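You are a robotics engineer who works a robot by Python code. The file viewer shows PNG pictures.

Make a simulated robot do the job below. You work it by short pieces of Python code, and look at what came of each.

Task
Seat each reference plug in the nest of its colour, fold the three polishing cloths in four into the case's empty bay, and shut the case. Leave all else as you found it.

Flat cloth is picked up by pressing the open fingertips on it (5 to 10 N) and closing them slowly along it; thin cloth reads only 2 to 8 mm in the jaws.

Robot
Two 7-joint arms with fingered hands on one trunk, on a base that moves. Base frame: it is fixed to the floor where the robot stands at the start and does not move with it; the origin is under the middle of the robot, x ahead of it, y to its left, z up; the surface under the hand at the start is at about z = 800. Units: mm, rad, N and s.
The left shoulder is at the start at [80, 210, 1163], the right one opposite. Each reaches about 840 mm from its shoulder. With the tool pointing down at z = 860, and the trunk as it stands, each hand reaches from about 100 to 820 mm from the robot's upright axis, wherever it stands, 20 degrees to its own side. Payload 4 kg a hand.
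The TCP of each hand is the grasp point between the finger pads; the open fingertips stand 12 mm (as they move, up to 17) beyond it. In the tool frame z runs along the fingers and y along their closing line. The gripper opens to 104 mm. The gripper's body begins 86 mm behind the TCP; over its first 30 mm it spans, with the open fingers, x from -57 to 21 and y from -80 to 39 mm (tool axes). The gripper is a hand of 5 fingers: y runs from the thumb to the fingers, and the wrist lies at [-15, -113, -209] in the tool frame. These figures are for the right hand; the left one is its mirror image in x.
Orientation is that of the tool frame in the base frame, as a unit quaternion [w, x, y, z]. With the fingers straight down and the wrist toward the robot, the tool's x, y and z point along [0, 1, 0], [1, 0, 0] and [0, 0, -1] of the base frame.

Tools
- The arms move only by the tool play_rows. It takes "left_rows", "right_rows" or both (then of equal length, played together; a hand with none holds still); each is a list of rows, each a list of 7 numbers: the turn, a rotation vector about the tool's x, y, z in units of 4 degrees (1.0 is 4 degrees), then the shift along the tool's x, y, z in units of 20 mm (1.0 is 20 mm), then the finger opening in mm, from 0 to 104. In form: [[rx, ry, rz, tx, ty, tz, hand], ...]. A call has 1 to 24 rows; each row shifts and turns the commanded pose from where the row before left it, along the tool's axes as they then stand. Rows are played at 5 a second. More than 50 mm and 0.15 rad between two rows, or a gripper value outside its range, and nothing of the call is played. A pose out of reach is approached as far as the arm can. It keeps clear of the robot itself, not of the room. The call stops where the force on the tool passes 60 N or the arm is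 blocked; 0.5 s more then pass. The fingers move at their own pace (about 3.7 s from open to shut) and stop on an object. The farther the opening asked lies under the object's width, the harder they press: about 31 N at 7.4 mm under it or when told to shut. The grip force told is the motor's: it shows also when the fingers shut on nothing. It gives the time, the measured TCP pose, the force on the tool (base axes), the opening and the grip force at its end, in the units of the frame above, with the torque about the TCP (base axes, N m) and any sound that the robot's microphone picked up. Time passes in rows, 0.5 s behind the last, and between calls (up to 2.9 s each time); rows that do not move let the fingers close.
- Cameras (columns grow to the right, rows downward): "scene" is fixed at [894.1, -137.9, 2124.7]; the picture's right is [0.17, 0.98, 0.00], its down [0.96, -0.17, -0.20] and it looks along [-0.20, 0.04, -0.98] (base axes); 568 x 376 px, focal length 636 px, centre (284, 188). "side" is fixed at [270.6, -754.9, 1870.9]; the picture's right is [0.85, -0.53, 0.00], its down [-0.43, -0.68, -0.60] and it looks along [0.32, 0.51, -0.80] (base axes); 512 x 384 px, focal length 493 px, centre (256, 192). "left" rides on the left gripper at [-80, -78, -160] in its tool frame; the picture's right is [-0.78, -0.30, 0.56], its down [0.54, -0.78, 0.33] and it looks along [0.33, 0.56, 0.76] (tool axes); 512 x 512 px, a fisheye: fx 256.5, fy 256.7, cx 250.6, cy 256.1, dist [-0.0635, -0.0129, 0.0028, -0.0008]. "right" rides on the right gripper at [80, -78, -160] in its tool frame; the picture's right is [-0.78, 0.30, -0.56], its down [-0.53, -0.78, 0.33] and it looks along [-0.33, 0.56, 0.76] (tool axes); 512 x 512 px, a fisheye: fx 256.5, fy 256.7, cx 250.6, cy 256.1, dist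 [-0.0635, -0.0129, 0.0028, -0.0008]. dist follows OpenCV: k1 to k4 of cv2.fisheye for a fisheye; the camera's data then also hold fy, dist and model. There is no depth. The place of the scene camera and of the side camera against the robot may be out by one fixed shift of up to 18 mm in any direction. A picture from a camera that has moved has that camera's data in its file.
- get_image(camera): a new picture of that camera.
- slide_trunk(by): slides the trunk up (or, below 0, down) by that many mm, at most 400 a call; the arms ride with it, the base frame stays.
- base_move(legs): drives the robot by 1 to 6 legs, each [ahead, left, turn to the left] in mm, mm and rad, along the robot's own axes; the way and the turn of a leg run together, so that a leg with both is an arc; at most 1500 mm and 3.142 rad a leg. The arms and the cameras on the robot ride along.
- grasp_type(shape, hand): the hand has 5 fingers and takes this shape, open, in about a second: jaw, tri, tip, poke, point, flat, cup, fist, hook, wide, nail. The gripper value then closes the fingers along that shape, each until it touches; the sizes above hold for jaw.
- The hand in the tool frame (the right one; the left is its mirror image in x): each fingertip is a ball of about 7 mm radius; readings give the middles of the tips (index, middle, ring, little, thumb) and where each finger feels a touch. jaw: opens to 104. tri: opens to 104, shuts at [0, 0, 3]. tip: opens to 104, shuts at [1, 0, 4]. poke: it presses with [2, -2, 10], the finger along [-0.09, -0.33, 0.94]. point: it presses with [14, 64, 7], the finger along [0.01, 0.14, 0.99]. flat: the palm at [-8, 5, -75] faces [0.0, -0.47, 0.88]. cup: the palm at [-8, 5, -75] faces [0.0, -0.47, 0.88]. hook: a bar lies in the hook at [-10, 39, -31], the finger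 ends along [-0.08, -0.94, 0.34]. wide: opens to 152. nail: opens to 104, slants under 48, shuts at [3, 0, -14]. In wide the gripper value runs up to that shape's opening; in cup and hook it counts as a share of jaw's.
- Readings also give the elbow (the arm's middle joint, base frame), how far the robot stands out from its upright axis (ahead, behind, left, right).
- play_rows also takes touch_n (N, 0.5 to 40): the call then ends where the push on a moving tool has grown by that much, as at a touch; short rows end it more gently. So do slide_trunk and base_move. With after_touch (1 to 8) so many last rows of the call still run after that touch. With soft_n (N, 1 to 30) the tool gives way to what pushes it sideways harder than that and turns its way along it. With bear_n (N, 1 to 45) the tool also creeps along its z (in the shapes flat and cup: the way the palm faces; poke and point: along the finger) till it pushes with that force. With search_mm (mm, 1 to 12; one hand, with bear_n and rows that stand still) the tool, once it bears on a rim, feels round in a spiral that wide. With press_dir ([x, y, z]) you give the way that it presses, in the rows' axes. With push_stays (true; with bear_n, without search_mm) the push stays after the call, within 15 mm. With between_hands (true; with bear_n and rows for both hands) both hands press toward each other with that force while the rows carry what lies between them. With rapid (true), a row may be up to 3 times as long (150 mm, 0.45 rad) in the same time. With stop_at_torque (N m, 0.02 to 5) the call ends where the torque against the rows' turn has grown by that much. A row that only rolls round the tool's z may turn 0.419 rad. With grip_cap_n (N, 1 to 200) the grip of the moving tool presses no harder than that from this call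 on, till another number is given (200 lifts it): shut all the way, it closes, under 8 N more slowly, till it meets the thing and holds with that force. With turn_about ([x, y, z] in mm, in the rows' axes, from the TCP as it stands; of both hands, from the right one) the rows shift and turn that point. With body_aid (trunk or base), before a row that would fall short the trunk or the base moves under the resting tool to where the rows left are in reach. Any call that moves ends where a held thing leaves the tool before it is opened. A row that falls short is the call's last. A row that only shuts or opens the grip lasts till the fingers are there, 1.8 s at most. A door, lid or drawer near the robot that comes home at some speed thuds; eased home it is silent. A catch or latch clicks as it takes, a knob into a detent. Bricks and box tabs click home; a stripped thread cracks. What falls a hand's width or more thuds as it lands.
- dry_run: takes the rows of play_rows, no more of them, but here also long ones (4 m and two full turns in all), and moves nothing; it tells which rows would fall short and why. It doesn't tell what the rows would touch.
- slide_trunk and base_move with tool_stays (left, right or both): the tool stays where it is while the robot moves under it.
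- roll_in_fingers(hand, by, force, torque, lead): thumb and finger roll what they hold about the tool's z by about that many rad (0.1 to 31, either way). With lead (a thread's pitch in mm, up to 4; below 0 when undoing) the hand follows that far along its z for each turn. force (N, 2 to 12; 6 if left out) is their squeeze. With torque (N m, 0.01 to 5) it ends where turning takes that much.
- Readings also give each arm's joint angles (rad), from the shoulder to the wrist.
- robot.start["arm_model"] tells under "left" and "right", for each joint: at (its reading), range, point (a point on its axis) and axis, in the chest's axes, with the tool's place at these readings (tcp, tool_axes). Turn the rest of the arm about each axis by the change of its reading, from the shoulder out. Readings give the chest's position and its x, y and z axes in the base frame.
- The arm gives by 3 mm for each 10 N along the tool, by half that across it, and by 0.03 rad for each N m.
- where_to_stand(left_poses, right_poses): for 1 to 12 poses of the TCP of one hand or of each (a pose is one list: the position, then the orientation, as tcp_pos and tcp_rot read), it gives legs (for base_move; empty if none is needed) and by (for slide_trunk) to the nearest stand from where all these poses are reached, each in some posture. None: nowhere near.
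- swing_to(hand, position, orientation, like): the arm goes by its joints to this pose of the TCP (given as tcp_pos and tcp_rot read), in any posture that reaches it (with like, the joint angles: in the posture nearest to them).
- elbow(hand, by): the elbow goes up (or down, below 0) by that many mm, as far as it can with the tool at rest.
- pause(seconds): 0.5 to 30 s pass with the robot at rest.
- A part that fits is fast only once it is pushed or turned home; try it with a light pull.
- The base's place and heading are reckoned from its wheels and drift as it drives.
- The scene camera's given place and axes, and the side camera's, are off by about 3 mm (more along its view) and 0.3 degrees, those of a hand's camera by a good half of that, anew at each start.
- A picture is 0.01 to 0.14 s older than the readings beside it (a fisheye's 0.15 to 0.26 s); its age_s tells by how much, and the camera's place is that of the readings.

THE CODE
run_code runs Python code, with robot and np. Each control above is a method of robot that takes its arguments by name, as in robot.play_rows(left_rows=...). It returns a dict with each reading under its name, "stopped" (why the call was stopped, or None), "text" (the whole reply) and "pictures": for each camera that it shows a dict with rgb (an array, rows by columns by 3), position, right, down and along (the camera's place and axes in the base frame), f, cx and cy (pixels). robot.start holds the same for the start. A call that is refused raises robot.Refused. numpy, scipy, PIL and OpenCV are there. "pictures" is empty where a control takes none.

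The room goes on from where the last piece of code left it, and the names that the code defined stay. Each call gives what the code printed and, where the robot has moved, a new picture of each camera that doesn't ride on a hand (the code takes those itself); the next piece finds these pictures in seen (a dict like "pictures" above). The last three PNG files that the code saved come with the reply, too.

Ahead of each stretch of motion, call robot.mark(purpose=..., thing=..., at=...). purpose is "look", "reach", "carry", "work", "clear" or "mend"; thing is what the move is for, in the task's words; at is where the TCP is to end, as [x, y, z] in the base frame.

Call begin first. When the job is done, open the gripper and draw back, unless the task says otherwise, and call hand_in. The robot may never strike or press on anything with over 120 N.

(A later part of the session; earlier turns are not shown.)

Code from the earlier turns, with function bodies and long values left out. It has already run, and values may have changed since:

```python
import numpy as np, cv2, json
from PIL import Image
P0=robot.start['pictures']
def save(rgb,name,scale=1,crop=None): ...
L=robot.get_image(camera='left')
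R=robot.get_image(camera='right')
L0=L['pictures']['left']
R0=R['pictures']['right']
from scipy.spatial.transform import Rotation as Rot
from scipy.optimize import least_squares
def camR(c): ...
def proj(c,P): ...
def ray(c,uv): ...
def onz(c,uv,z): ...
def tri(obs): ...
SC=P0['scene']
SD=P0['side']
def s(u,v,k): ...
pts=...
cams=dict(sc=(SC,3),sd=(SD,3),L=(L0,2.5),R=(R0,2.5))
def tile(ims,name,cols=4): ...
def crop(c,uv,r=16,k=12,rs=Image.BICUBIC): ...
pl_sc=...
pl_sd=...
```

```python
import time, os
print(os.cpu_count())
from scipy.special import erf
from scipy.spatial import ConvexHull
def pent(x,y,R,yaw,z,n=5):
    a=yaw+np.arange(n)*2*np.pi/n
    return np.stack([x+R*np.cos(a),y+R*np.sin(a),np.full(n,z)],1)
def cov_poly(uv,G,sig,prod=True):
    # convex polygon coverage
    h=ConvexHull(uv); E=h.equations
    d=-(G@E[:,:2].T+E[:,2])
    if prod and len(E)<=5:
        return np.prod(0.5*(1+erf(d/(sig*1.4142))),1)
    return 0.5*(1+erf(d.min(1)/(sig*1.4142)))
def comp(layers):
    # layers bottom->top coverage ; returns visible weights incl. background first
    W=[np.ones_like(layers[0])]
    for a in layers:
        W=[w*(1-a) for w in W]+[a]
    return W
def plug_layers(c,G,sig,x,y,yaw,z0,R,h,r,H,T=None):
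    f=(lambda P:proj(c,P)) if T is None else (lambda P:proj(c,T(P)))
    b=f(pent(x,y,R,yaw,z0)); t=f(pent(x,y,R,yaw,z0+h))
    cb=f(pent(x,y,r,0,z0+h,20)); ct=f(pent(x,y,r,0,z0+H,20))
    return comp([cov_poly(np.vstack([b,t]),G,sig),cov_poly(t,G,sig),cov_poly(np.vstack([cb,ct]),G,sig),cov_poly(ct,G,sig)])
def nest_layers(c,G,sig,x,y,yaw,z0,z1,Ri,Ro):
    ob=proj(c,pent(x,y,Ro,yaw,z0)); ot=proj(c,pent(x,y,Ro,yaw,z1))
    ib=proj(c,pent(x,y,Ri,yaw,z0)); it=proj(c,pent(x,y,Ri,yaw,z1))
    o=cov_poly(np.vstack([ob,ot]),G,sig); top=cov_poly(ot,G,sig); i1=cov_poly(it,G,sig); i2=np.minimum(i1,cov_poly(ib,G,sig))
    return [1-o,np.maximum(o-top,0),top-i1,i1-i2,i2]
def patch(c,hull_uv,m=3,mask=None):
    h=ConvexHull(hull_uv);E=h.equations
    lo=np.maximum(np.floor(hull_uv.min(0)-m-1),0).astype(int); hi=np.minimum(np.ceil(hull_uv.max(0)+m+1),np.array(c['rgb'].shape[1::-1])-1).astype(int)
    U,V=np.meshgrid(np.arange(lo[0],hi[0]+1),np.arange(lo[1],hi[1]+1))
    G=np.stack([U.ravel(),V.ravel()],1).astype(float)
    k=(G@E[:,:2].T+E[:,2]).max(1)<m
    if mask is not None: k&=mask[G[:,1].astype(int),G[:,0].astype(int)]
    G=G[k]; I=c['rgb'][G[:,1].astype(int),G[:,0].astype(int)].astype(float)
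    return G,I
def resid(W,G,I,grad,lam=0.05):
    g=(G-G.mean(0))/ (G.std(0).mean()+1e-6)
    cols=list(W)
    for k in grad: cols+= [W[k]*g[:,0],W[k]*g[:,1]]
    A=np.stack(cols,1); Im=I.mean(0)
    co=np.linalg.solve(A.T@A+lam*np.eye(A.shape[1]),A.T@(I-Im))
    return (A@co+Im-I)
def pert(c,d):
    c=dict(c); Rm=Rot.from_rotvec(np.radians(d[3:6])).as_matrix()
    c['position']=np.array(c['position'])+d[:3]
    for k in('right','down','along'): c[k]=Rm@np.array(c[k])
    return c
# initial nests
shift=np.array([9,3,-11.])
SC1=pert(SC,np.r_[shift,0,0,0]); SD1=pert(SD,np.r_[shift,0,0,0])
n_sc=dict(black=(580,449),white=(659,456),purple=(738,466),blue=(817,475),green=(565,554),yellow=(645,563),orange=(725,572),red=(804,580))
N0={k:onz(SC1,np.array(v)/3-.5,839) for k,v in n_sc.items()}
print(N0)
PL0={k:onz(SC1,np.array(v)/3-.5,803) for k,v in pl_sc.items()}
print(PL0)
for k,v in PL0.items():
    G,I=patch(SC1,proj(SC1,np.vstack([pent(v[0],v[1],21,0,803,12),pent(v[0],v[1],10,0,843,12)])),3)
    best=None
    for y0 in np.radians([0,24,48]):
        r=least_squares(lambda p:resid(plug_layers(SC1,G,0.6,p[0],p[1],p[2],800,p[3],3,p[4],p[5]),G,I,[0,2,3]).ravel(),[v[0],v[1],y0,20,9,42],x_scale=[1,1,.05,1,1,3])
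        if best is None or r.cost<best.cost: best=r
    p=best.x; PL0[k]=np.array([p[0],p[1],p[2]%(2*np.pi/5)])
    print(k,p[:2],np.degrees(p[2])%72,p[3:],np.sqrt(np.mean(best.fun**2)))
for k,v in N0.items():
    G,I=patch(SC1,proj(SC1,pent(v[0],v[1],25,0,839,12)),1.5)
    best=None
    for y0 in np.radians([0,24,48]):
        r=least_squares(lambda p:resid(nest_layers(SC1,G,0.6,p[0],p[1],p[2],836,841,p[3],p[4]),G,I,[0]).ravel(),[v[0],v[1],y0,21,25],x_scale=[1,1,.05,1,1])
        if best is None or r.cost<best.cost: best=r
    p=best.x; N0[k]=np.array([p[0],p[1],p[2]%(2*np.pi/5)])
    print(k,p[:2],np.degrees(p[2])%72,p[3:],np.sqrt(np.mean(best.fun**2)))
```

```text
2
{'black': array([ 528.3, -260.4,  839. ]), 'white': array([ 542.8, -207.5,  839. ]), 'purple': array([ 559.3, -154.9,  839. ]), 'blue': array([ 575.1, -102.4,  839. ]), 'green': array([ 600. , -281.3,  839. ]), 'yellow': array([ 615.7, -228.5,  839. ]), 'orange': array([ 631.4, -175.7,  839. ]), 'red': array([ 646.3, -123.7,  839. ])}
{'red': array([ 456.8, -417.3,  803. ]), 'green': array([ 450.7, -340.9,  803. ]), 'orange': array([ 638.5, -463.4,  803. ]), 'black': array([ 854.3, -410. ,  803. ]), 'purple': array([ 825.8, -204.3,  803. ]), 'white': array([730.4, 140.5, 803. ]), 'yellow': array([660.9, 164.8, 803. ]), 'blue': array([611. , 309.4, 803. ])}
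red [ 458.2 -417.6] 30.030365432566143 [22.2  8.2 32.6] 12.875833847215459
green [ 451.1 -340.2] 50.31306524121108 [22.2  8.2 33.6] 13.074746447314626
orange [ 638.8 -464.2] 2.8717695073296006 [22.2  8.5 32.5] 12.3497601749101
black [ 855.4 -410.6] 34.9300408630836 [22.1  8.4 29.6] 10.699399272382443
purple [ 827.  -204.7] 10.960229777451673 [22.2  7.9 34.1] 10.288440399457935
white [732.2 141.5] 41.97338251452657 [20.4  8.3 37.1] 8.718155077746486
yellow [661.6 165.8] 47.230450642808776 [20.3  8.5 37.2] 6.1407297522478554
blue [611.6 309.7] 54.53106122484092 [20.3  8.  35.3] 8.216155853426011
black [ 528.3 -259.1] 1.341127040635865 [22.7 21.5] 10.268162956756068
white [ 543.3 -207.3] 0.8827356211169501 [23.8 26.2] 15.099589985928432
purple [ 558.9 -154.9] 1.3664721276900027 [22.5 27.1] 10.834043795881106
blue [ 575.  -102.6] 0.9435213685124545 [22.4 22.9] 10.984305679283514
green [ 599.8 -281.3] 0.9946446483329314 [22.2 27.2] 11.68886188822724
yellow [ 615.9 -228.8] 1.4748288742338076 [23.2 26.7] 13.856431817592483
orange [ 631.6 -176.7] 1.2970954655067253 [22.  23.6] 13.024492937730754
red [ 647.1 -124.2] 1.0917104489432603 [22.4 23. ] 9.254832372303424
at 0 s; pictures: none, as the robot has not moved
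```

```python
names=['red','green','orange','black','purple','white','yellow','blue']
GRID=dict(black=(0,0),white=(1,0),purple=(2,0),blue=(3,0),green=(0,1),yellow=(1,1),orange=(2,1),red=(3,1))
def nest_xy(g,k):
    x,y,a,du,dv=g[:5]; i,j=GRID[k]
    u=np.array([np.cos(a),np.sin(a)]); v=np.array([np.sin(a),-np.cos(a)])
    return np.array([x,y])+u*du*(i-1.5)+v*dv*(j-.5)
g0=[587.6,-192.4,np.radians(73.1),54.7,75]
base={'sc':SC1,'sd':SD1,'L':L0,'R':R0}
vis_n={'sc':names,'sd':['blue','red','orange','yellow'],'L':['red','orange','yellow','blue','purple','white'],'R':['red','orange','yellow','blue','purple','white','green']}
vis_p={'sc':names,'sd':['red','green','orange','black','blue'],'L':['white','yellow'],'R':['green']}
def unpack(p):
    d=dict(cam={k:p[6*i:6*i+6] for i,k in enumerate(base)},sig=dict(zip(base,p[24:28])),g=p[28:33],ns=p[33:37],ps=p[37:42],pl={k:p[42+3*i:45+3*i] for i,k in enumerate(names)})
    return d
p0=np.r_[np.zeros(24),[.5,.6,1.,1.],g0,[836,842,21.5,24.5],[800,21,3,9,43],np.concatenate([PL0[k] for k in names])]
def mkpatches(p):
    d=unpack(p); out=[]
    for ck in base:
        c=pert(base[ck],d['cam'][ck])
        for k in vis_n[ck]:
            x,y=nest_xy(d['g'],k)
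            out.append((ck,'n',k,*patch(c,proj(c,np.vstack([pent(x,y,d['ns'][3],d['g'][2],z) for z in d['ns'][:2]])),1.8 if ck in('sc','sd') else 2.5)))
        for k in vis_p[ck]:
            x,y,a=d['pl'][k]; z0,Rr,h,r,H=d['ps']
            out.append((ck,'p',k,*patch(c,proj(c,np.vstack([pent(x,y,Rr,a,z0),pent(x,y,r,0,z0+H,12)])),3)))
    return out
def F(p,PT,ret=False):
    d=unpack(p); cs={ck:pert(base[ck],d['cam'][ck]) for ck in base}; rs=[]
    for ck,t,k,G,I in PT:
        c=cs[ck]
        if t=='n':
            x,y=nest_xy(d['g'],k); W=nest_layers(c,G,d['sig'][ck],x,y,d['g'][2],*d['ns']); r=resid(W,G,I,[0,1,3],0.3)
        else:
            W=plug_layers(c,G,d['sig'][ck],*d['pl'][k],*d['ps']); r=resid(W,G,I,[0,2,3],0.3)
        rs.append(r if ret else r.ravel()/ (30 if ck in('sc','sd') else 20))
    if ret: return rs
    cm=d['cam']; mean=(cm['sc'][:3]+cm['sd'][:3])/2
    pr=np.r_[(cm['sc'][:3]-mean)/3,(cm['sd'][:3]-mean)/3,mean/15,cm['sc'][3:]/.3,cm['sd'][3:]/.3,cm['L'][:3]/1.5,cm['R'][:3]/1.5,cm['L'][3:]/.17,cm['R'][3:]/.17]
    return np.concatenate(rs+[pr])
xs=np.r_[np.tile([1,1,1,.1,.1,.1],4),[.1]*4,[1,1,.01,.3,.3],[1,1,.3,.3],[1,.3,1,.3,1],np.tile([1,1,.03],8)]
t=time.time(); p=p0
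for it in range(2):
    PT=mkpatches(p)
    r=least_squares(F,p,args=(PT,),x_scale=xs,max_nfev=8); p=r.x; print(r.cost,time.time()-t)
np.set_printoptions(precision=2)
d=unpack(p); print(d)
for k in names: print(k,d['pl'][k][:2],np.degrees(d['pl'][k][2])%72,nest_xy(d['g'],k))
print(np.degrees(d['g'][2]))
```

```text
4855.736705214591 15.42915654182434
4544.324588882835 30.626357793807983
{'cam': {'sc': array([ 1.4 , -4.55,  0.66,  0.19, -0.24, -0.04]), 'sd': array([ 1.08,  2.08, -0.27, -0.11, -0.09,  0.12]), 'L': array([ 0.66,  2.31, -2.4 , -0.04, -0.01,  0.09]), 'R': array([-0.66, -2.3 ,  2.4 ,  0.03, -0.14, -0.01])}, 'sig': {'sc': np.float64(0.3971873530690427), 'sd': np.float64(0.3581061572803658), 'L': np.float64(1.2053683687444232), 'R': np.float64(1.0645852237477063)}, 'g': array([ 592.75, -192.1 ,    1.28,   54.87,   75.95]), 'ns': array([828.24, 835.89,  23.06,  26.45]), 'ps': array([802.1 ,  21.33,   5.36,   8.28,  36.83]), 'pl': {'red': array([ 467.08, -415.99,    0.53]), 'green': array([ 459.86, -339.08,    0.89]), 'orange': array([ 646.5 , -462.42,    0.05]), 'black': array([ 862.05, -409.55,    0.61]), 'purple': array([ 833.86, -204.73,    0.2 ]), 'white': array([739.06, 141.17,   0.72]), 'yellow': array([668.66, 165.58,   0.83]), 'blue': array([619.24, 309.03,   0.96])}}
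red [ 467.08 -415.99] 30.10263278844948 [ 652.76 -124.18]
green [ 459.86 -339.08] 50.87754878685145 [ 605.49 -281.84]
orange [ 646.5  -462.42] 2.805279960379886 [ 637.   -176.73]
black [ 862.05 -409.55] 34.91019781670315 [ 532.74 -260.03]
purple [ 833.86 -204.73] 11.317370378028466 [ 564.25 -154.92]
white [739.06 141.17] 41.478219617281454 [ 548.49 -207.47]
yellow [668.66 165.58] 47.551439478424065 [ 621.25 -229.29]
blue [619.24 309.03] 54.80456199320283 [ 580.01 -102.36]
73.31142600715263
at 0 s; pictures: none, as the robot has not moved
```

```python
CAL=d['cam']; PL={k:d['pl'][k].copy() for k in names}; NG=d['g'].copy(); NS=d['ns'].copy(); PS=d['ps'].copy()
SCc=pert(SC1,CAL['sc']); SDc=pert(SD1,CAL['sd'])
def fixcam(c,which):
    b=dict(SCc if which=='scene' else SDc); b['rgb']=c['rgb']; return b
for n,uv in dict(FR=(228,230),FL=(1518,327),BR=(100,1075),Lb=(1509,1120),Bm=(720,1122)).items():
    print(n,onz(SCc,np.array(uv)/3-.5,801))
print('BL',onz(SDc,np.array((934,201))/3-.5,801), 'BR',onz(SDc,np.array((1390,985))/3-.5,801))
for n in ['lidTL','lidTR','caseFL','caseBL','caseFR']:
    o=pts[n]; cs=dict(sc=SCc,sd=SDc,L=pert(L0,CAL['L']),R=pert(R0,CAL['R']))
    print(n,*tri([(cs[k],np.array(o[k])/cams[k][1]-.5) for k in o]))
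def ortho(c,x0,x1,y0,y1,z=801,k=1.5,name=None,grid=50,pts=None):
    # picture: up = +x, left = +y  (as the robot sees it)
    xs_=np.arange(x1,x0,-1/k); ys_=np.arange(y1,y0,-1/k)
    Y,X=np.meshgrid(ys_,xs_)
    uv=proj(c,np.stack([X.ravel(),Y.ravel(),np.full(X.size,z)],1)).astype(np.float32)
    im=cv2.remap(c['rgb'],uv[:,0].reshape(X.shape),uv[:,1].reshape(X.shape),cv2.INTER_CUBIC)
    im=np.ascontiguousarray(im)
    if grid:
        for x in np.arange(np.ceil(x0/grid)*grid,x1,grid):
            r_=int((x1-x)*k); cv2.putText(im,str(int(x)),(2,r_+4),0,.45,(255,255,255),1)
            for y in np.arange(np.ceil(y0/grid)*grid,y1,grid):
                cv2.drawMarker(im,(int((y1-y)*k),r_),(0,255,255),cv2.MARKER_CROSS,5,1)
        for y in np.arange(np.ceil(y0/grid)*grid,y1,grid):
            cv2.putText(im,str(int(y)),(int((y1-y)*k)-15,12),0,.45,(255,255,255),1)
    if pts is not None:
        for q in pts: cv2.circle(im,(int((y1-q[1])*k),int((x1-q[0])*k)),4,(255,0,0),1)
    if name: Image.fromarray(im).save(name)
    return Image.fromarray(im)
ortho(SCc,250,1150,-700,450,name='o.png',k=1.35)
ortho(SCc,600,1100,-150,400,z=808,name='o2.png',k=2.6)
print(robot.dry_run(right_rows=[[0,0,0,-4,1.3,8,40]]))
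```

```text
FR [ 316.8  -491.77  801.  ]
FL [551.86 415.78 801.  ]
BR [ 894.52 -641.21  801.  ]
Lb [1087.04  275.51  801.  ]
Bm [ 996.49 -240.25  801.  ]
BL [1133.91  262.62  801.  ] BR [ 893.36 -644.52  801.  ]
lidTL [ 812.64   42.9  1044.69] [ 0.17  0.08 -0.29 -0.03 -0.08 -0.65 -0.41  0.61]
lidTR [ 696.37 -348.17 1046.07] [ 0.03 -0.53  0.62  0.45 -0.18 -0.43]
caseFL [591.35 106.32 872.14] [-1.2   0.01 -0.29  0.1  -1.19  0.01  0.21  0.61]
caseBL [760.84  58.29 868.2 ] [-0.56  0.5  -0.75 -0.23 -0.37 -0.6  -0.71  0.45]
caseFR [ 474.85 -279.7   872.69] [ 0.63 -0.29  0.75 -0.22  0.12  0.42]
{'stopped': None, 'text': 'every row is in reach\nright fingertips at the last pose, as now bent (base frame): [[517.0, -329.0, 829.0], [518.0, -346.0, 828.0], [518.0, -363.0, 832.0], [516.0, -378.0, 851.0], [400.0, -335.0, 829.0]]', 'every row is in reach': '', 'right fingertips at the last pose, as now bent (base frame)': [[517.0, -329.0, 829.0], [518.0, -346.0, 828.0], [518.0, -363.0, 832.0], [516.0, -378.0, 851.0], [400.0, -335.0, 829.0]], 'pictures': {}}
at 0 s; pictures: scene, side, o.png, o2.png
```

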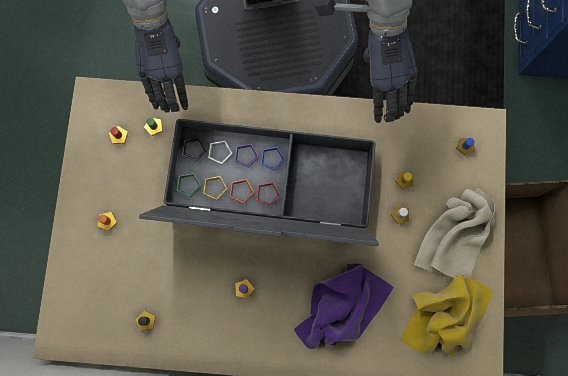

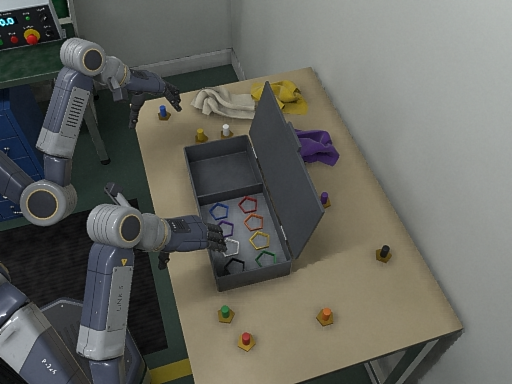

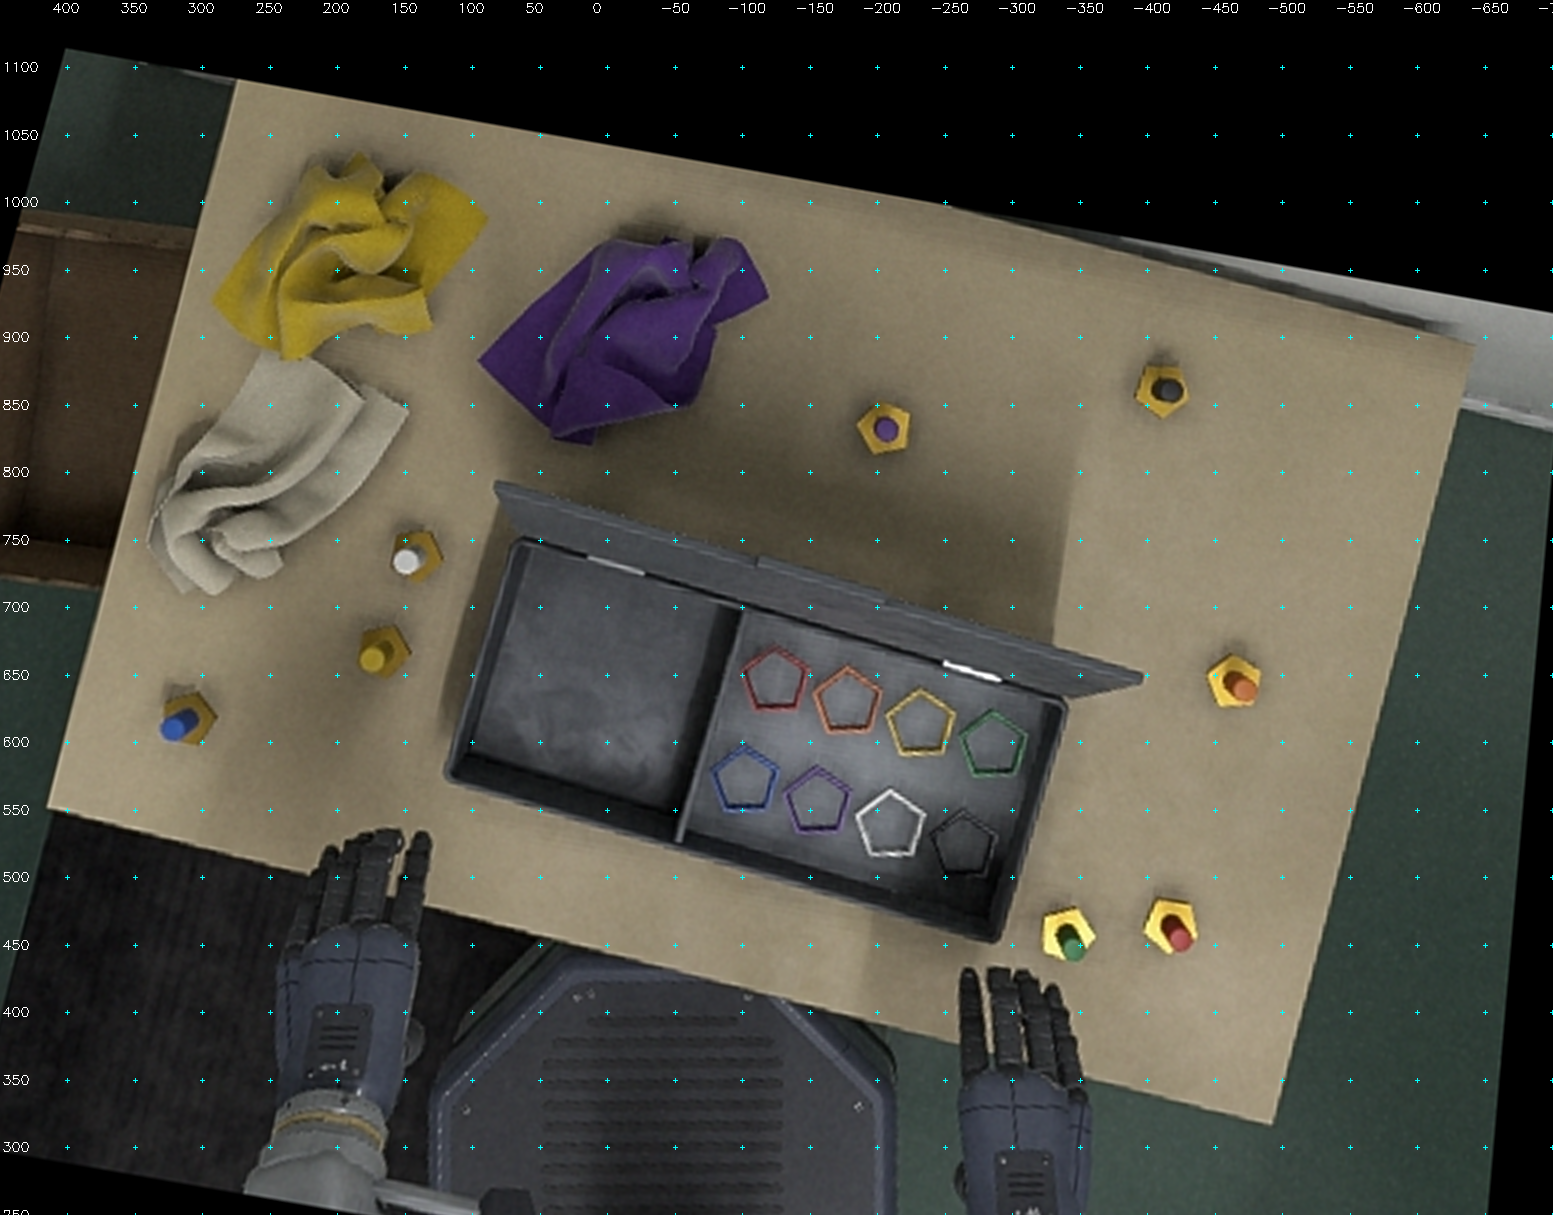

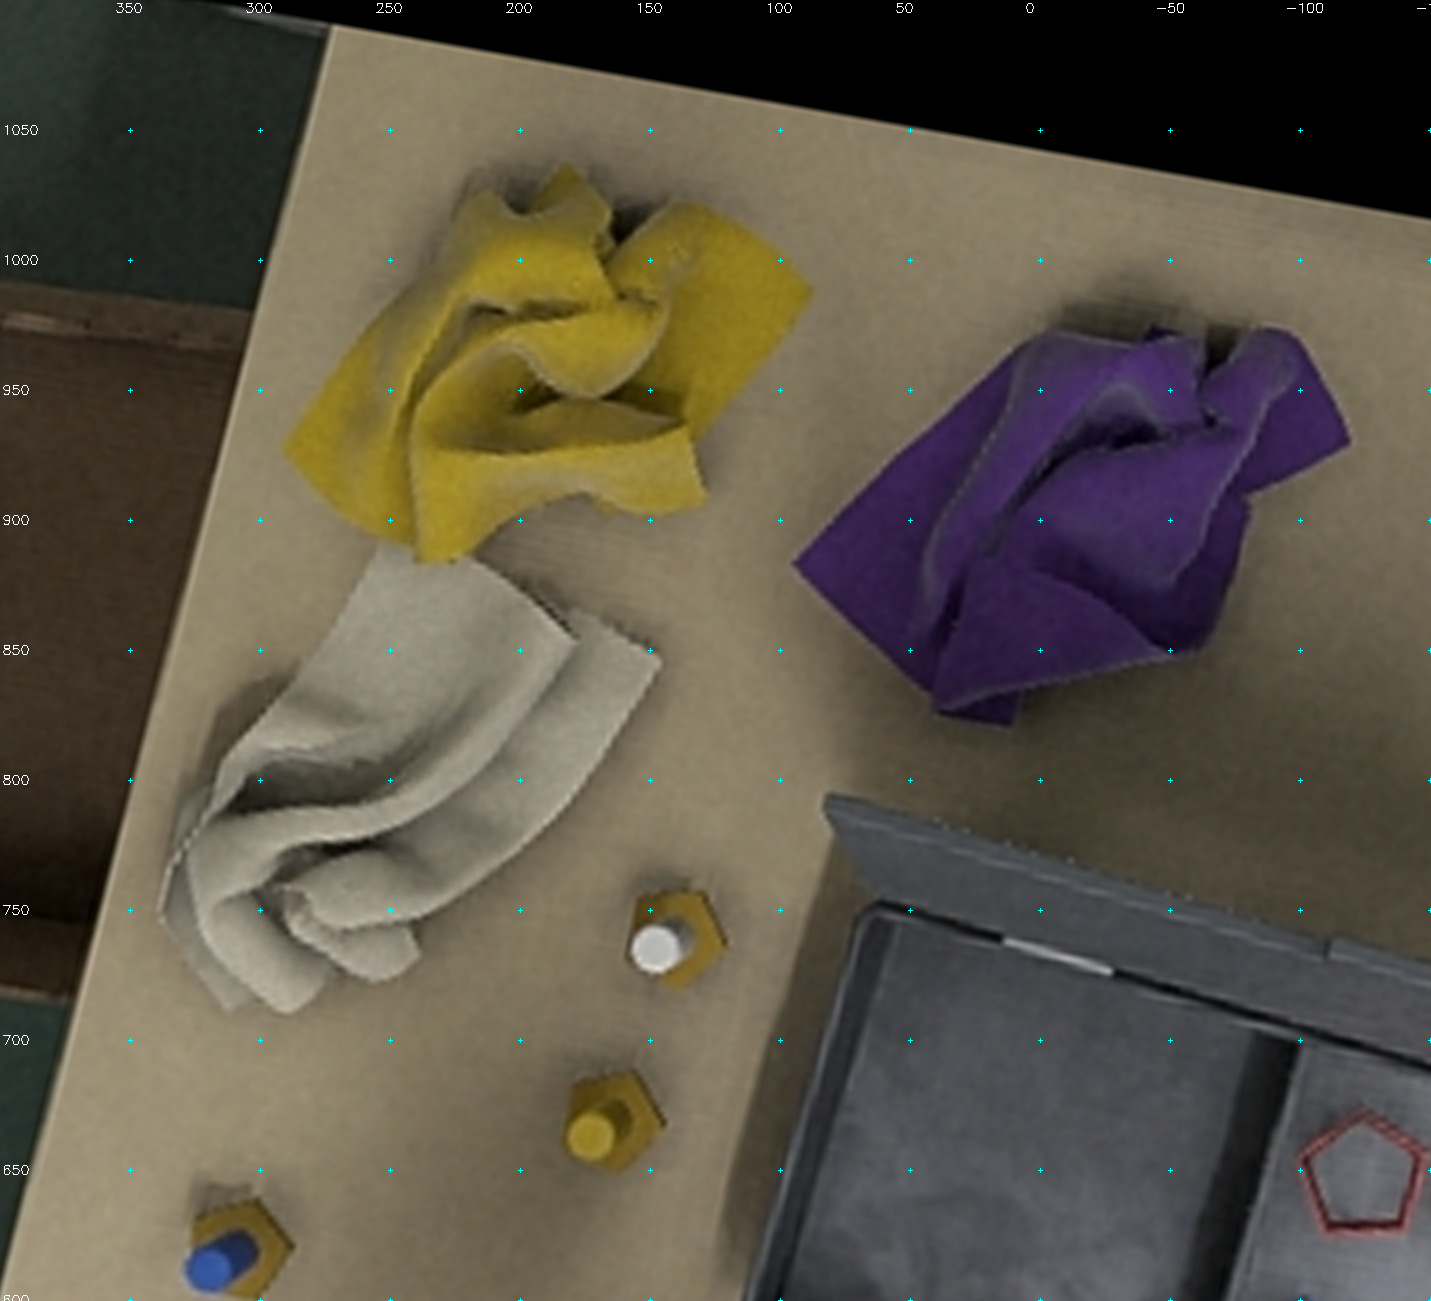

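```python
from scipy.interpolate import CubicSpline, PchipInterpolator
from scipy.spatial.transform import Slerp
ST=dict(robot.start); LOG=[]
def q2R(q): return Rot.from_quat([q[1],q[2],q[3],q[0]])
def R2q(R_): x,y,z,w=R_.as_quat(); return [w,x,y,z]
RD=Rot.from_matrix(np.array([[0,1,0],[1,0,0],[0,0,-1.]]).T)
def ori(yaw,pitch=0,roll=0):
    # yaw deg: heading of tool y ; pitch>0: fingers point forward (wrist lower), roll about tool y
    return Rot.from_euler('z',yaw,degrees=True)*RD*Rot.from_euler('x',-pitch,degrees=True)*Rot.from_euler('y',roll,degrees=True)
def pose(h): return np.array(ST[h+'_tcp_pos'],float),q2R(ST[h+'_tcp_rot'])
def yaw_of(R_): y=R_.apply([0,1,0]); return np.degrees(np.arctan2(y[1],y[0]))
GR={'left':104.,'right':104.}
def upd(r,show=True,hands=('left','right')):
    for k,v in r.items():
        if k not in('pictures',): ST[k]=v
    LOG.append({k:v for k,v in r.items() if k!='pictures'})
    if show:
        print('t',r.get('clock'),'stopped:',r['stopped'])
        for h in hands:
            if h+'_tcp_pos' in r:
                p_,R_=pose(h)
                print(' ',h,p_,'yaw %.1f'%yaw_of(R_),'z',R_.apply([0,0,1]),'F',r[h+'_wrist_force'],'gap',r[h+'_finger_gap'],'grip',r[h+'_grasp_force'],'elbow',r[h+'_elbow'])
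        known=('clock','stopped','text','pictures','trunk travel left (down, up)','robot x, y, heading','stands out','chest position','chest axes')
        for k,v in r.items():
            if k in known: continue
            if any(k==h+s_ for h in('left','right') for s_ in('_tcp_pos','_tcp_rot','_wrist_force','_ft_torque','_finger_gap','_grasp_force','_shape','_fingertips','_joint angles','_elbow')): continue
            print('   ',k,':',v)
    return r
def rows_from(p0,R0_,Ps,Rs,Gs):
    rows=[];p,Rr=p0,R0_
    for q,Q,g in zip(Ps,Rs,Gs):
        rows.append([*(np.degrees((Rr.inv()*Q).as_rotvec())/4),*(Rr.inv().apply(q-p)/20),float(g)]); p,Rr=q,Q
    return [[float(x) for x in r] for r in rows]
def sample(p0,R0_,wps,n=None,v=40.,w=0.125,ease=True):
    # wps: list of (pos,rot or None,grip or None); smooth path through them
    Pn=[p0]+[np.array(a[0],float) for a in wps]; Rn=[R0_]
    for a in wps: Rn.append(a[1] if len(a)>1 and a[1] is not None else Rn[-1])
    seg=[max(np.linalg.norm(Pn[i+1]-Pn[i])/v,(Rn[i].inv()*Rn[i+1]).magnitude()/w,1e-3) for i in range(len(wps))]
    T=np.r_[0,np.cumsum(seg)]
    sp=PchipInterpolator(T,np.array(Pn)); sl=Slerp(T,Rot.concatenate(Rn))
    tt=np.linspace(0,T[-1],400); pp=sp(tt); rr=sl(tt)
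    ds=np.maximum(np.linalg.norm(np.diff(pp,axis=0),axis=1)/v,(rr[:-1].inv()*rr[1:]).magnitude()/w)+1e-9
    S=np.r_[0,np.cumsum(ds)]
    if n is None: n=int(np.ceil(S[-1]+(2 if ease and S[-1]>1.5 else 0)))
    n=max(n,1)
    wt=np.ones(n)
    if ease and n>=4: wt[0]=.4;wt[1]=.8;wt[-2]=.65;wt[-1]=.3
    u=np.cumsum(wt)/wt.sum()*S[-1]; t=np.clip(np.interp(u,S,tt),0,T[-1])
    idx=np.clip(np.searchsorted(T,t-1e-6)-1,0,len(wps)-1)
    return sp(t),sl(t),idx
def plan(h,wps,n=None,start=None,**kw):
    p0,R0_=start or pose(h)
    Ps,Rs,idx=sample(p0,R0_,wps,n,**kw)
    gs=[];g=GR[h]
    for a in wps:
        if len(a)>2 and a[2] is not None: g=a[2]
        gs.append(g)
    return rows_from(p0,R0_,Ps,Rs,[gs[i] for i in idx]),Ps,Rs
print(robot.dry_run(right_rows=[[0,0,-22.5,0,2,0,40]])['text'])
print(ori(0,20).apply([0,0,1]),ori(0,0,20).apply([0,0,1]))
AM=robot.start['arm_model']
def fk(h,q,chest=None):
    m=AM[h]; Rr=Rot.identity(); t=np.zeros(3); pts=[]
    for i in range(7):
        pt=Rr.apply(m['point'][i])+t; ax=Rr.apply(m['axis'][i]); ax/=np.linalg.norm(ax); pts.append(pt)
        d_=Rot.from_rotvec(ax*(q[i]-m['at'][i])); Rr=d_*Rr; t=d_.apply(t-pt)+pt
    tcp=Rr.apply(m['tcp'])+t; Rt=Rr*Rot.from_matrix(np.array(m['tool_axes']).T)
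    cp,cR=chest or (np.array(ST['chest position']),Rot.from_matrix(np.array(ST['chest axes']).T))
    return cR.apply(tcp)+cp,cR*Rt,cR.apply(np.array(pts))+cp
for h in('left','right'):
    a,b,c=fk(h,ST[h+'_joint angles']); print(a,b.as_matrix().T,c)
# room
for n,uv in dict(colA=(733,27),colB=(895,8),baseF1=(765,272),baseF2=(905,278),baseL=(1070,130),baseR=(615,195)).items():
    print(n,[onz(SCc,np.array(uv)/3-.5,z)[:2] for z in (200,250,300)])
for n,uv in dict(drawer=(1557,222),drawer2=(1700,232),box1=(1700,545),box2=(1700,930)).items():
    print(n,[onz(SCc,np.array(uv)/3-.5,z)[:2] for z in (0,300)])
print('legR',onz(R0,np.array((397,937))/2.5-.5,0),'legL',onz(R0,np.array((95,595))/2.5-.5,0))
print('drawer',onz(L0,np.array((683,1200))/2.5-.5,0),onz(L0,np.array((678,1115))/2.5-.5,0),'benchleg',onz(L0,np.array((585,1022))/2.5-.5,0),onz(SDc,np.array((317,485))/3-.5,0))
```

```text
every row is in reach
right fingertips at the last pose, as now bent (base frame): [[467.0, -197.0, 988.0], [484.0, -196.0, 987.0], [501.0, -196.0, 992.0], [515.0, -198.0, 1011.0], [472.0, -314.0, 989.0]]
[ 0.34  0.   -0.94] [ 0.    0.34 -0.94]
[ 529.17  106.06 1025.14] [[-0.    1.   -0.01]
 [ 1.    0.    0.  ]
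 [ 0.   -0.01 -1.  ]] [[  80.04  209.99 1233.23]
 [  80.    210.02 1163.23]
 [ 131.28  144.9  1128.02]
 [ 235.58  -12.51 1034.16]
 [ 283.58   39.65 1101.81]
 [ 415.05  122.69 1233.84]
 [ 457.33  122.22 1178.14]]
[ 431.49 -247.29  993.07] [[ 0.    1.   -0.01]
 [ 1.   -0.    0.  ]
 [ 0.   -0.01 -1.  ]] [[  80.04 -210.03 1233.15]
 [  80.   -210.   1163.15]
 [ 113.96 -284.43 1125.56]
 [ 175.24 -462.1  1029.84]
 [ 209.66 -389.91 1086.62]
 [ 317.42 -260.84 1202.04]
 [ 359.73 -261.19 1146.29]]
colA [array([-89.61, -87.82]), array([-63.65, -89.17]), array([-37.68, -90.51])]
colB [array([-81.23,  89.51]), array([-55.48,  83.53]), array([-29.74,  77.55])]
baseF1 [array([ 192.92, -100.1 ]), array([ 211.51, -101.12]), array([ 230.09, -102.15])]
baseF2 [array([225.16,  44.41]), array([242.91,  39.61]), array([260.65,  34.81])]
baseL [array([ 91.23, 249.2 ]), array([112.47, 239.05]), array([133.72, 228.89])]
baseR [array([  79.94, -243.12]), array([ 101.48, -240.41]), array([ 123.02, -237.7 ])]
drawer [array([219.02, 831.15]), array([316.28, 693.43])]
drawer2 [array([260.29, 993.77]), array([351.7 , 832.98])]
box1 [array([624.79, 895.03]), array([664.47, 748.25])]
box2 [array([1040.84,  782.31]), array([1021.49,  651.52])]
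legR [ 370.32 -462.68    0.  ] legL [586.17 372.93   0.  ]
drawer [-37.4  895.95   0.  ] [212.51 821.85   0.  ] benchleg [498.14 978.55   0.  ] [493.72 981.23   0.  ]
at 0 s; pictures: scene, side
```

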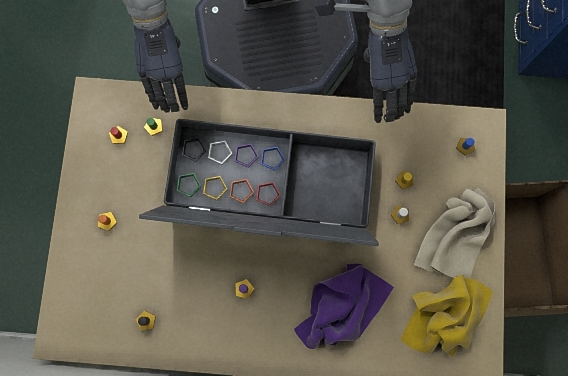

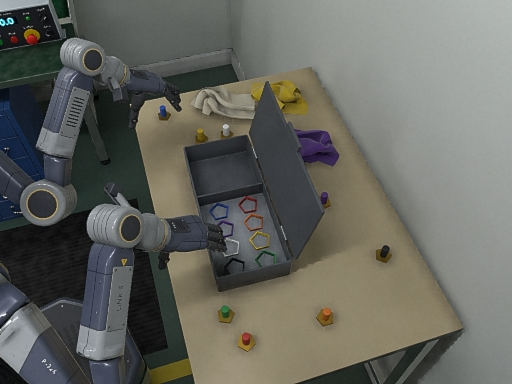

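```python
cp0=np.array(robot.start['chest position']); cR0=Rot.from_matrix(np.array(robot.start['chest axes']).T)
import copy
AM=copy.deepcopy(robot.start['arm_model'])
for h in AM:
    m=AM[h]
    m['point']=[cR0.apply(p_)+cp0-[0,0,1164.1] for p_ in m['point']]; m['axis']=[cR0.apply(a_) for a_ in m['axis']]
    m['tcp']=cR0.apply(m['tcp'])+cp0-[0,0,1164.1]; m['tool_axes']=[cR0.apply(a_) for a_ in m['tool_axes']]
    print(fk(h,ST[h+'_joint angles'])[0],ST[h+'_tcp_pos'])
robot.mark(purpose='reach',thing='green reference plug',at=[460,-339,828])
r=upd(robot.grasp_type(shape='tri',hand='right'))
print(r['text'])
c=robot.get_image(camera='right')['pictures']['right']; save(c['rgb'],'R.png',2)
c2=robot.get_image(camera='side')['pictures']['side']; save(c2['rgb'],'s.png',6,(80,180,260,290))
```

```text
[ 531.19   96.91 1025.04] [531.2, 97.3, 1026.1]
[ 433.45 -256.13  989.99] [433.5, -256.5, 991.2]
t 0.9 stopped: None
  left [ 531.3   97.2 1025.8] yaw 0.2 z [-0.  0. -1.] F [-0.4, 0.5, 0.4] gap 103.7 grip 0.1 elbow [236.0, -12.0, 1034.0]
  right [ 433.6 -256.9  991.3] yaw -0.0 z [ 0.  0. -1.] F [0.1, -0.4, 0.0] gap 102.2 grip 0.0 elbow [175.0, -462.0, 1030.0]
clock: 0.9
left_tcp_pos: [531.3, 97.2, 1025.8]
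left_tcp_rot: [-0.001, 0.706, 0.708, 0.001]
left_wrist_force: [-0.4, 0.5, 0.4]
left_ft_torque: [0.06, -0.04, 0.0]
left_finger_gap: 103.7
left_grasp_force: 0.1
left_shape: jaw
left_fingertips: [[-6.4, 57.6, 3.1], [11.4, 58.7, 4.1], [27.9, 60.5, 0.1], [43.4, 58.2, -19.6], [0.4, -58.9, 1.3]]
left_joint angles: [-0.904, 1.169, 0.88, 1.751, -0.86, -1.7, -0.414]
left_elbow: [236.0, -12.0, 1034.0]
right_tcp_pos: [433.6, -256.9, 991.3]
right_tcp_rot: [0.0, 0.707, 0.707, 0.001]
right_wrist_force: [0.1, -0.4, 0.0]
right_ft_torque: [0.0, 0.02, 0.0]
right_finger_gap: 102.2
right_grasp_force: 0.0
right_shape: tri
right_fingertips: [[7.6, 57.5, 3.2], [-8.7, 59.0, 4.2], [-25.3, -7.2, -49.9], [-35.6, -8.5, -54.7], [0.0, -58.9, 2.3]]
right_joint angles: [1.145, 1.14, -1.112, 2.164, 0.934, -1.705, 0.686]
right_elbow: [175.0, -462.0, 1030.0]
trunk travel left (down, up): [-538.0, 302.0]
robot x, y, heading: [-1.0, -3.9, -0.001]
stands out: [610.0, 270.0, 290.0, 550.0]
chest position: [2.2, -10.4, 1164.1]
chest axes: [[1.0, 0.0, -0.0019], [0.0, 1.0, 0.0089], [0.0019, -0.0089, 1.0]]
at 1 s; pictures: scene, side, R.png, s.png
```

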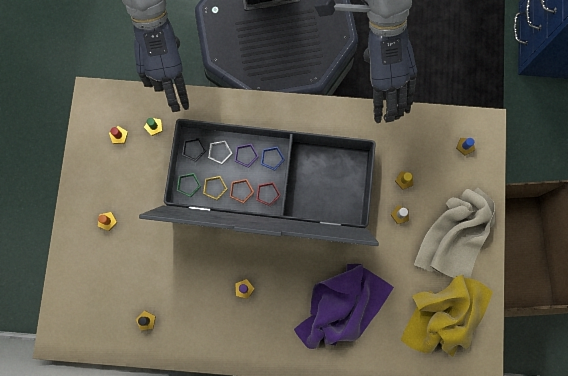

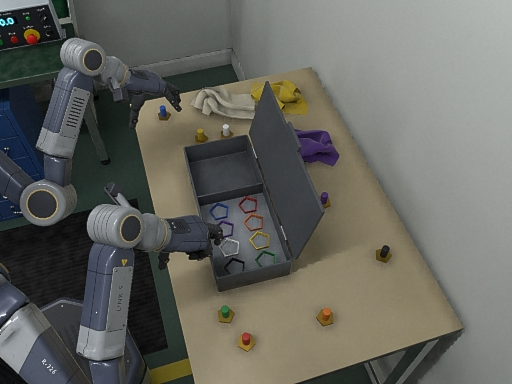

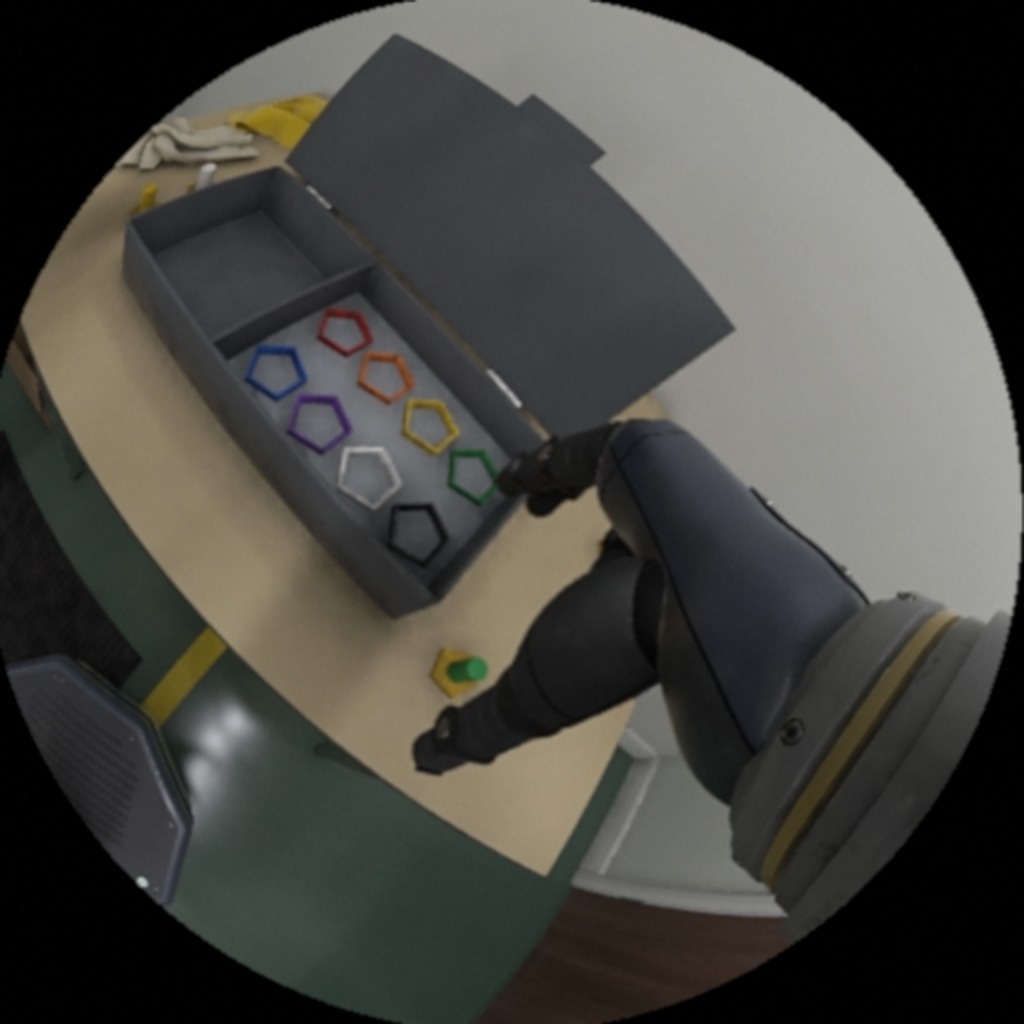

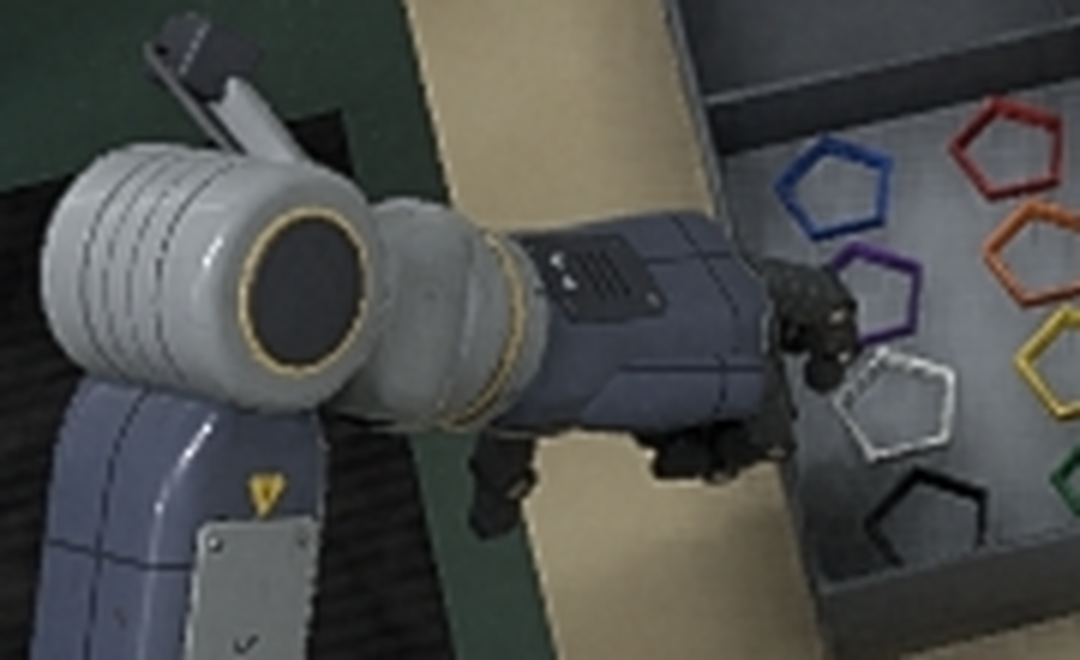

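```python
def go(h,wps,n=None,show=True,dry=False,v=40.,w=0.125,ease=True,**kw):
    rows,Ps,Rs=plan(h,wps,n,v=v,w=w,ease=ease)
    if dry:
        t_=[robot.dry_run(**{h+'_rows':rows[:24]})['text']]; print(len(rows),'rows',t_[0]); return
    assert len(rows)<=24,len(rows)
    r=robot.play_rows(**{h+'_rows':rows},**kw); GR[h]=rows[-1][6]
    upd(r,show,hands=(h,))
    if show: print('  target',Ps[-1],'err',pose(h)[0]-Ps[-1],np.degrees((Rs[-1].inv()*pose(h)[1]).as_rotvec()))
    return r
VIEWS=[]
def snap(h,tag=''):
    c=robot.get_image(camera=h)['pictures'][h]; c['tcp']=pose(h); c['hand']=h; c['tag']=tag; c['tips']=ST[h+'_fingertips']; VIEWS.append(c); return c
for c_,h in((L0,'left'),(R0,'right')):
    c_['tcp']=(np.array(robot.start[h+'_tcp_pos']),q2R(robot.start[h+'_tcp_rot'])); c_['hand']=h; c_['tag']='start'; VIEWS.append(c_)
g=PL['green']
go('right',[([g[0]-3,g[1]+12,920],ori(-10),40),([g[0],g[1],868],ori(-12.4),40)],n=10)
c=snap('right','pre green'); save(c['rgb'],'R.png',2.5); print(ST['right_fingertips'])
```

```text
t 3.9 stopped: None
  right [ 458.9 -337.8  868.2] yaw -12.3 z [ 0.  0. -1.] F [0.2, 0.3, 0.7] gap 38.2 grip 0.0 elbow [91.0, -430.0, 959.0]
    right joints allow a turn about the tool's z of : [2.269, -3.491]
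  target [ 459.86 -339.08  868.  ] err [-0.96  1.28  0.2 ] [-0.07  0.09 -0.06]
[[7.7, 26.5, 4.7], [-9.7, 27.5, 3.8], [-25.5, -7.1, -54.8], [-37.3, -7.2, -62.5], [-0.1, -28.1, 2.5]]
at 4 s; pictures: scene, side, R.png
```

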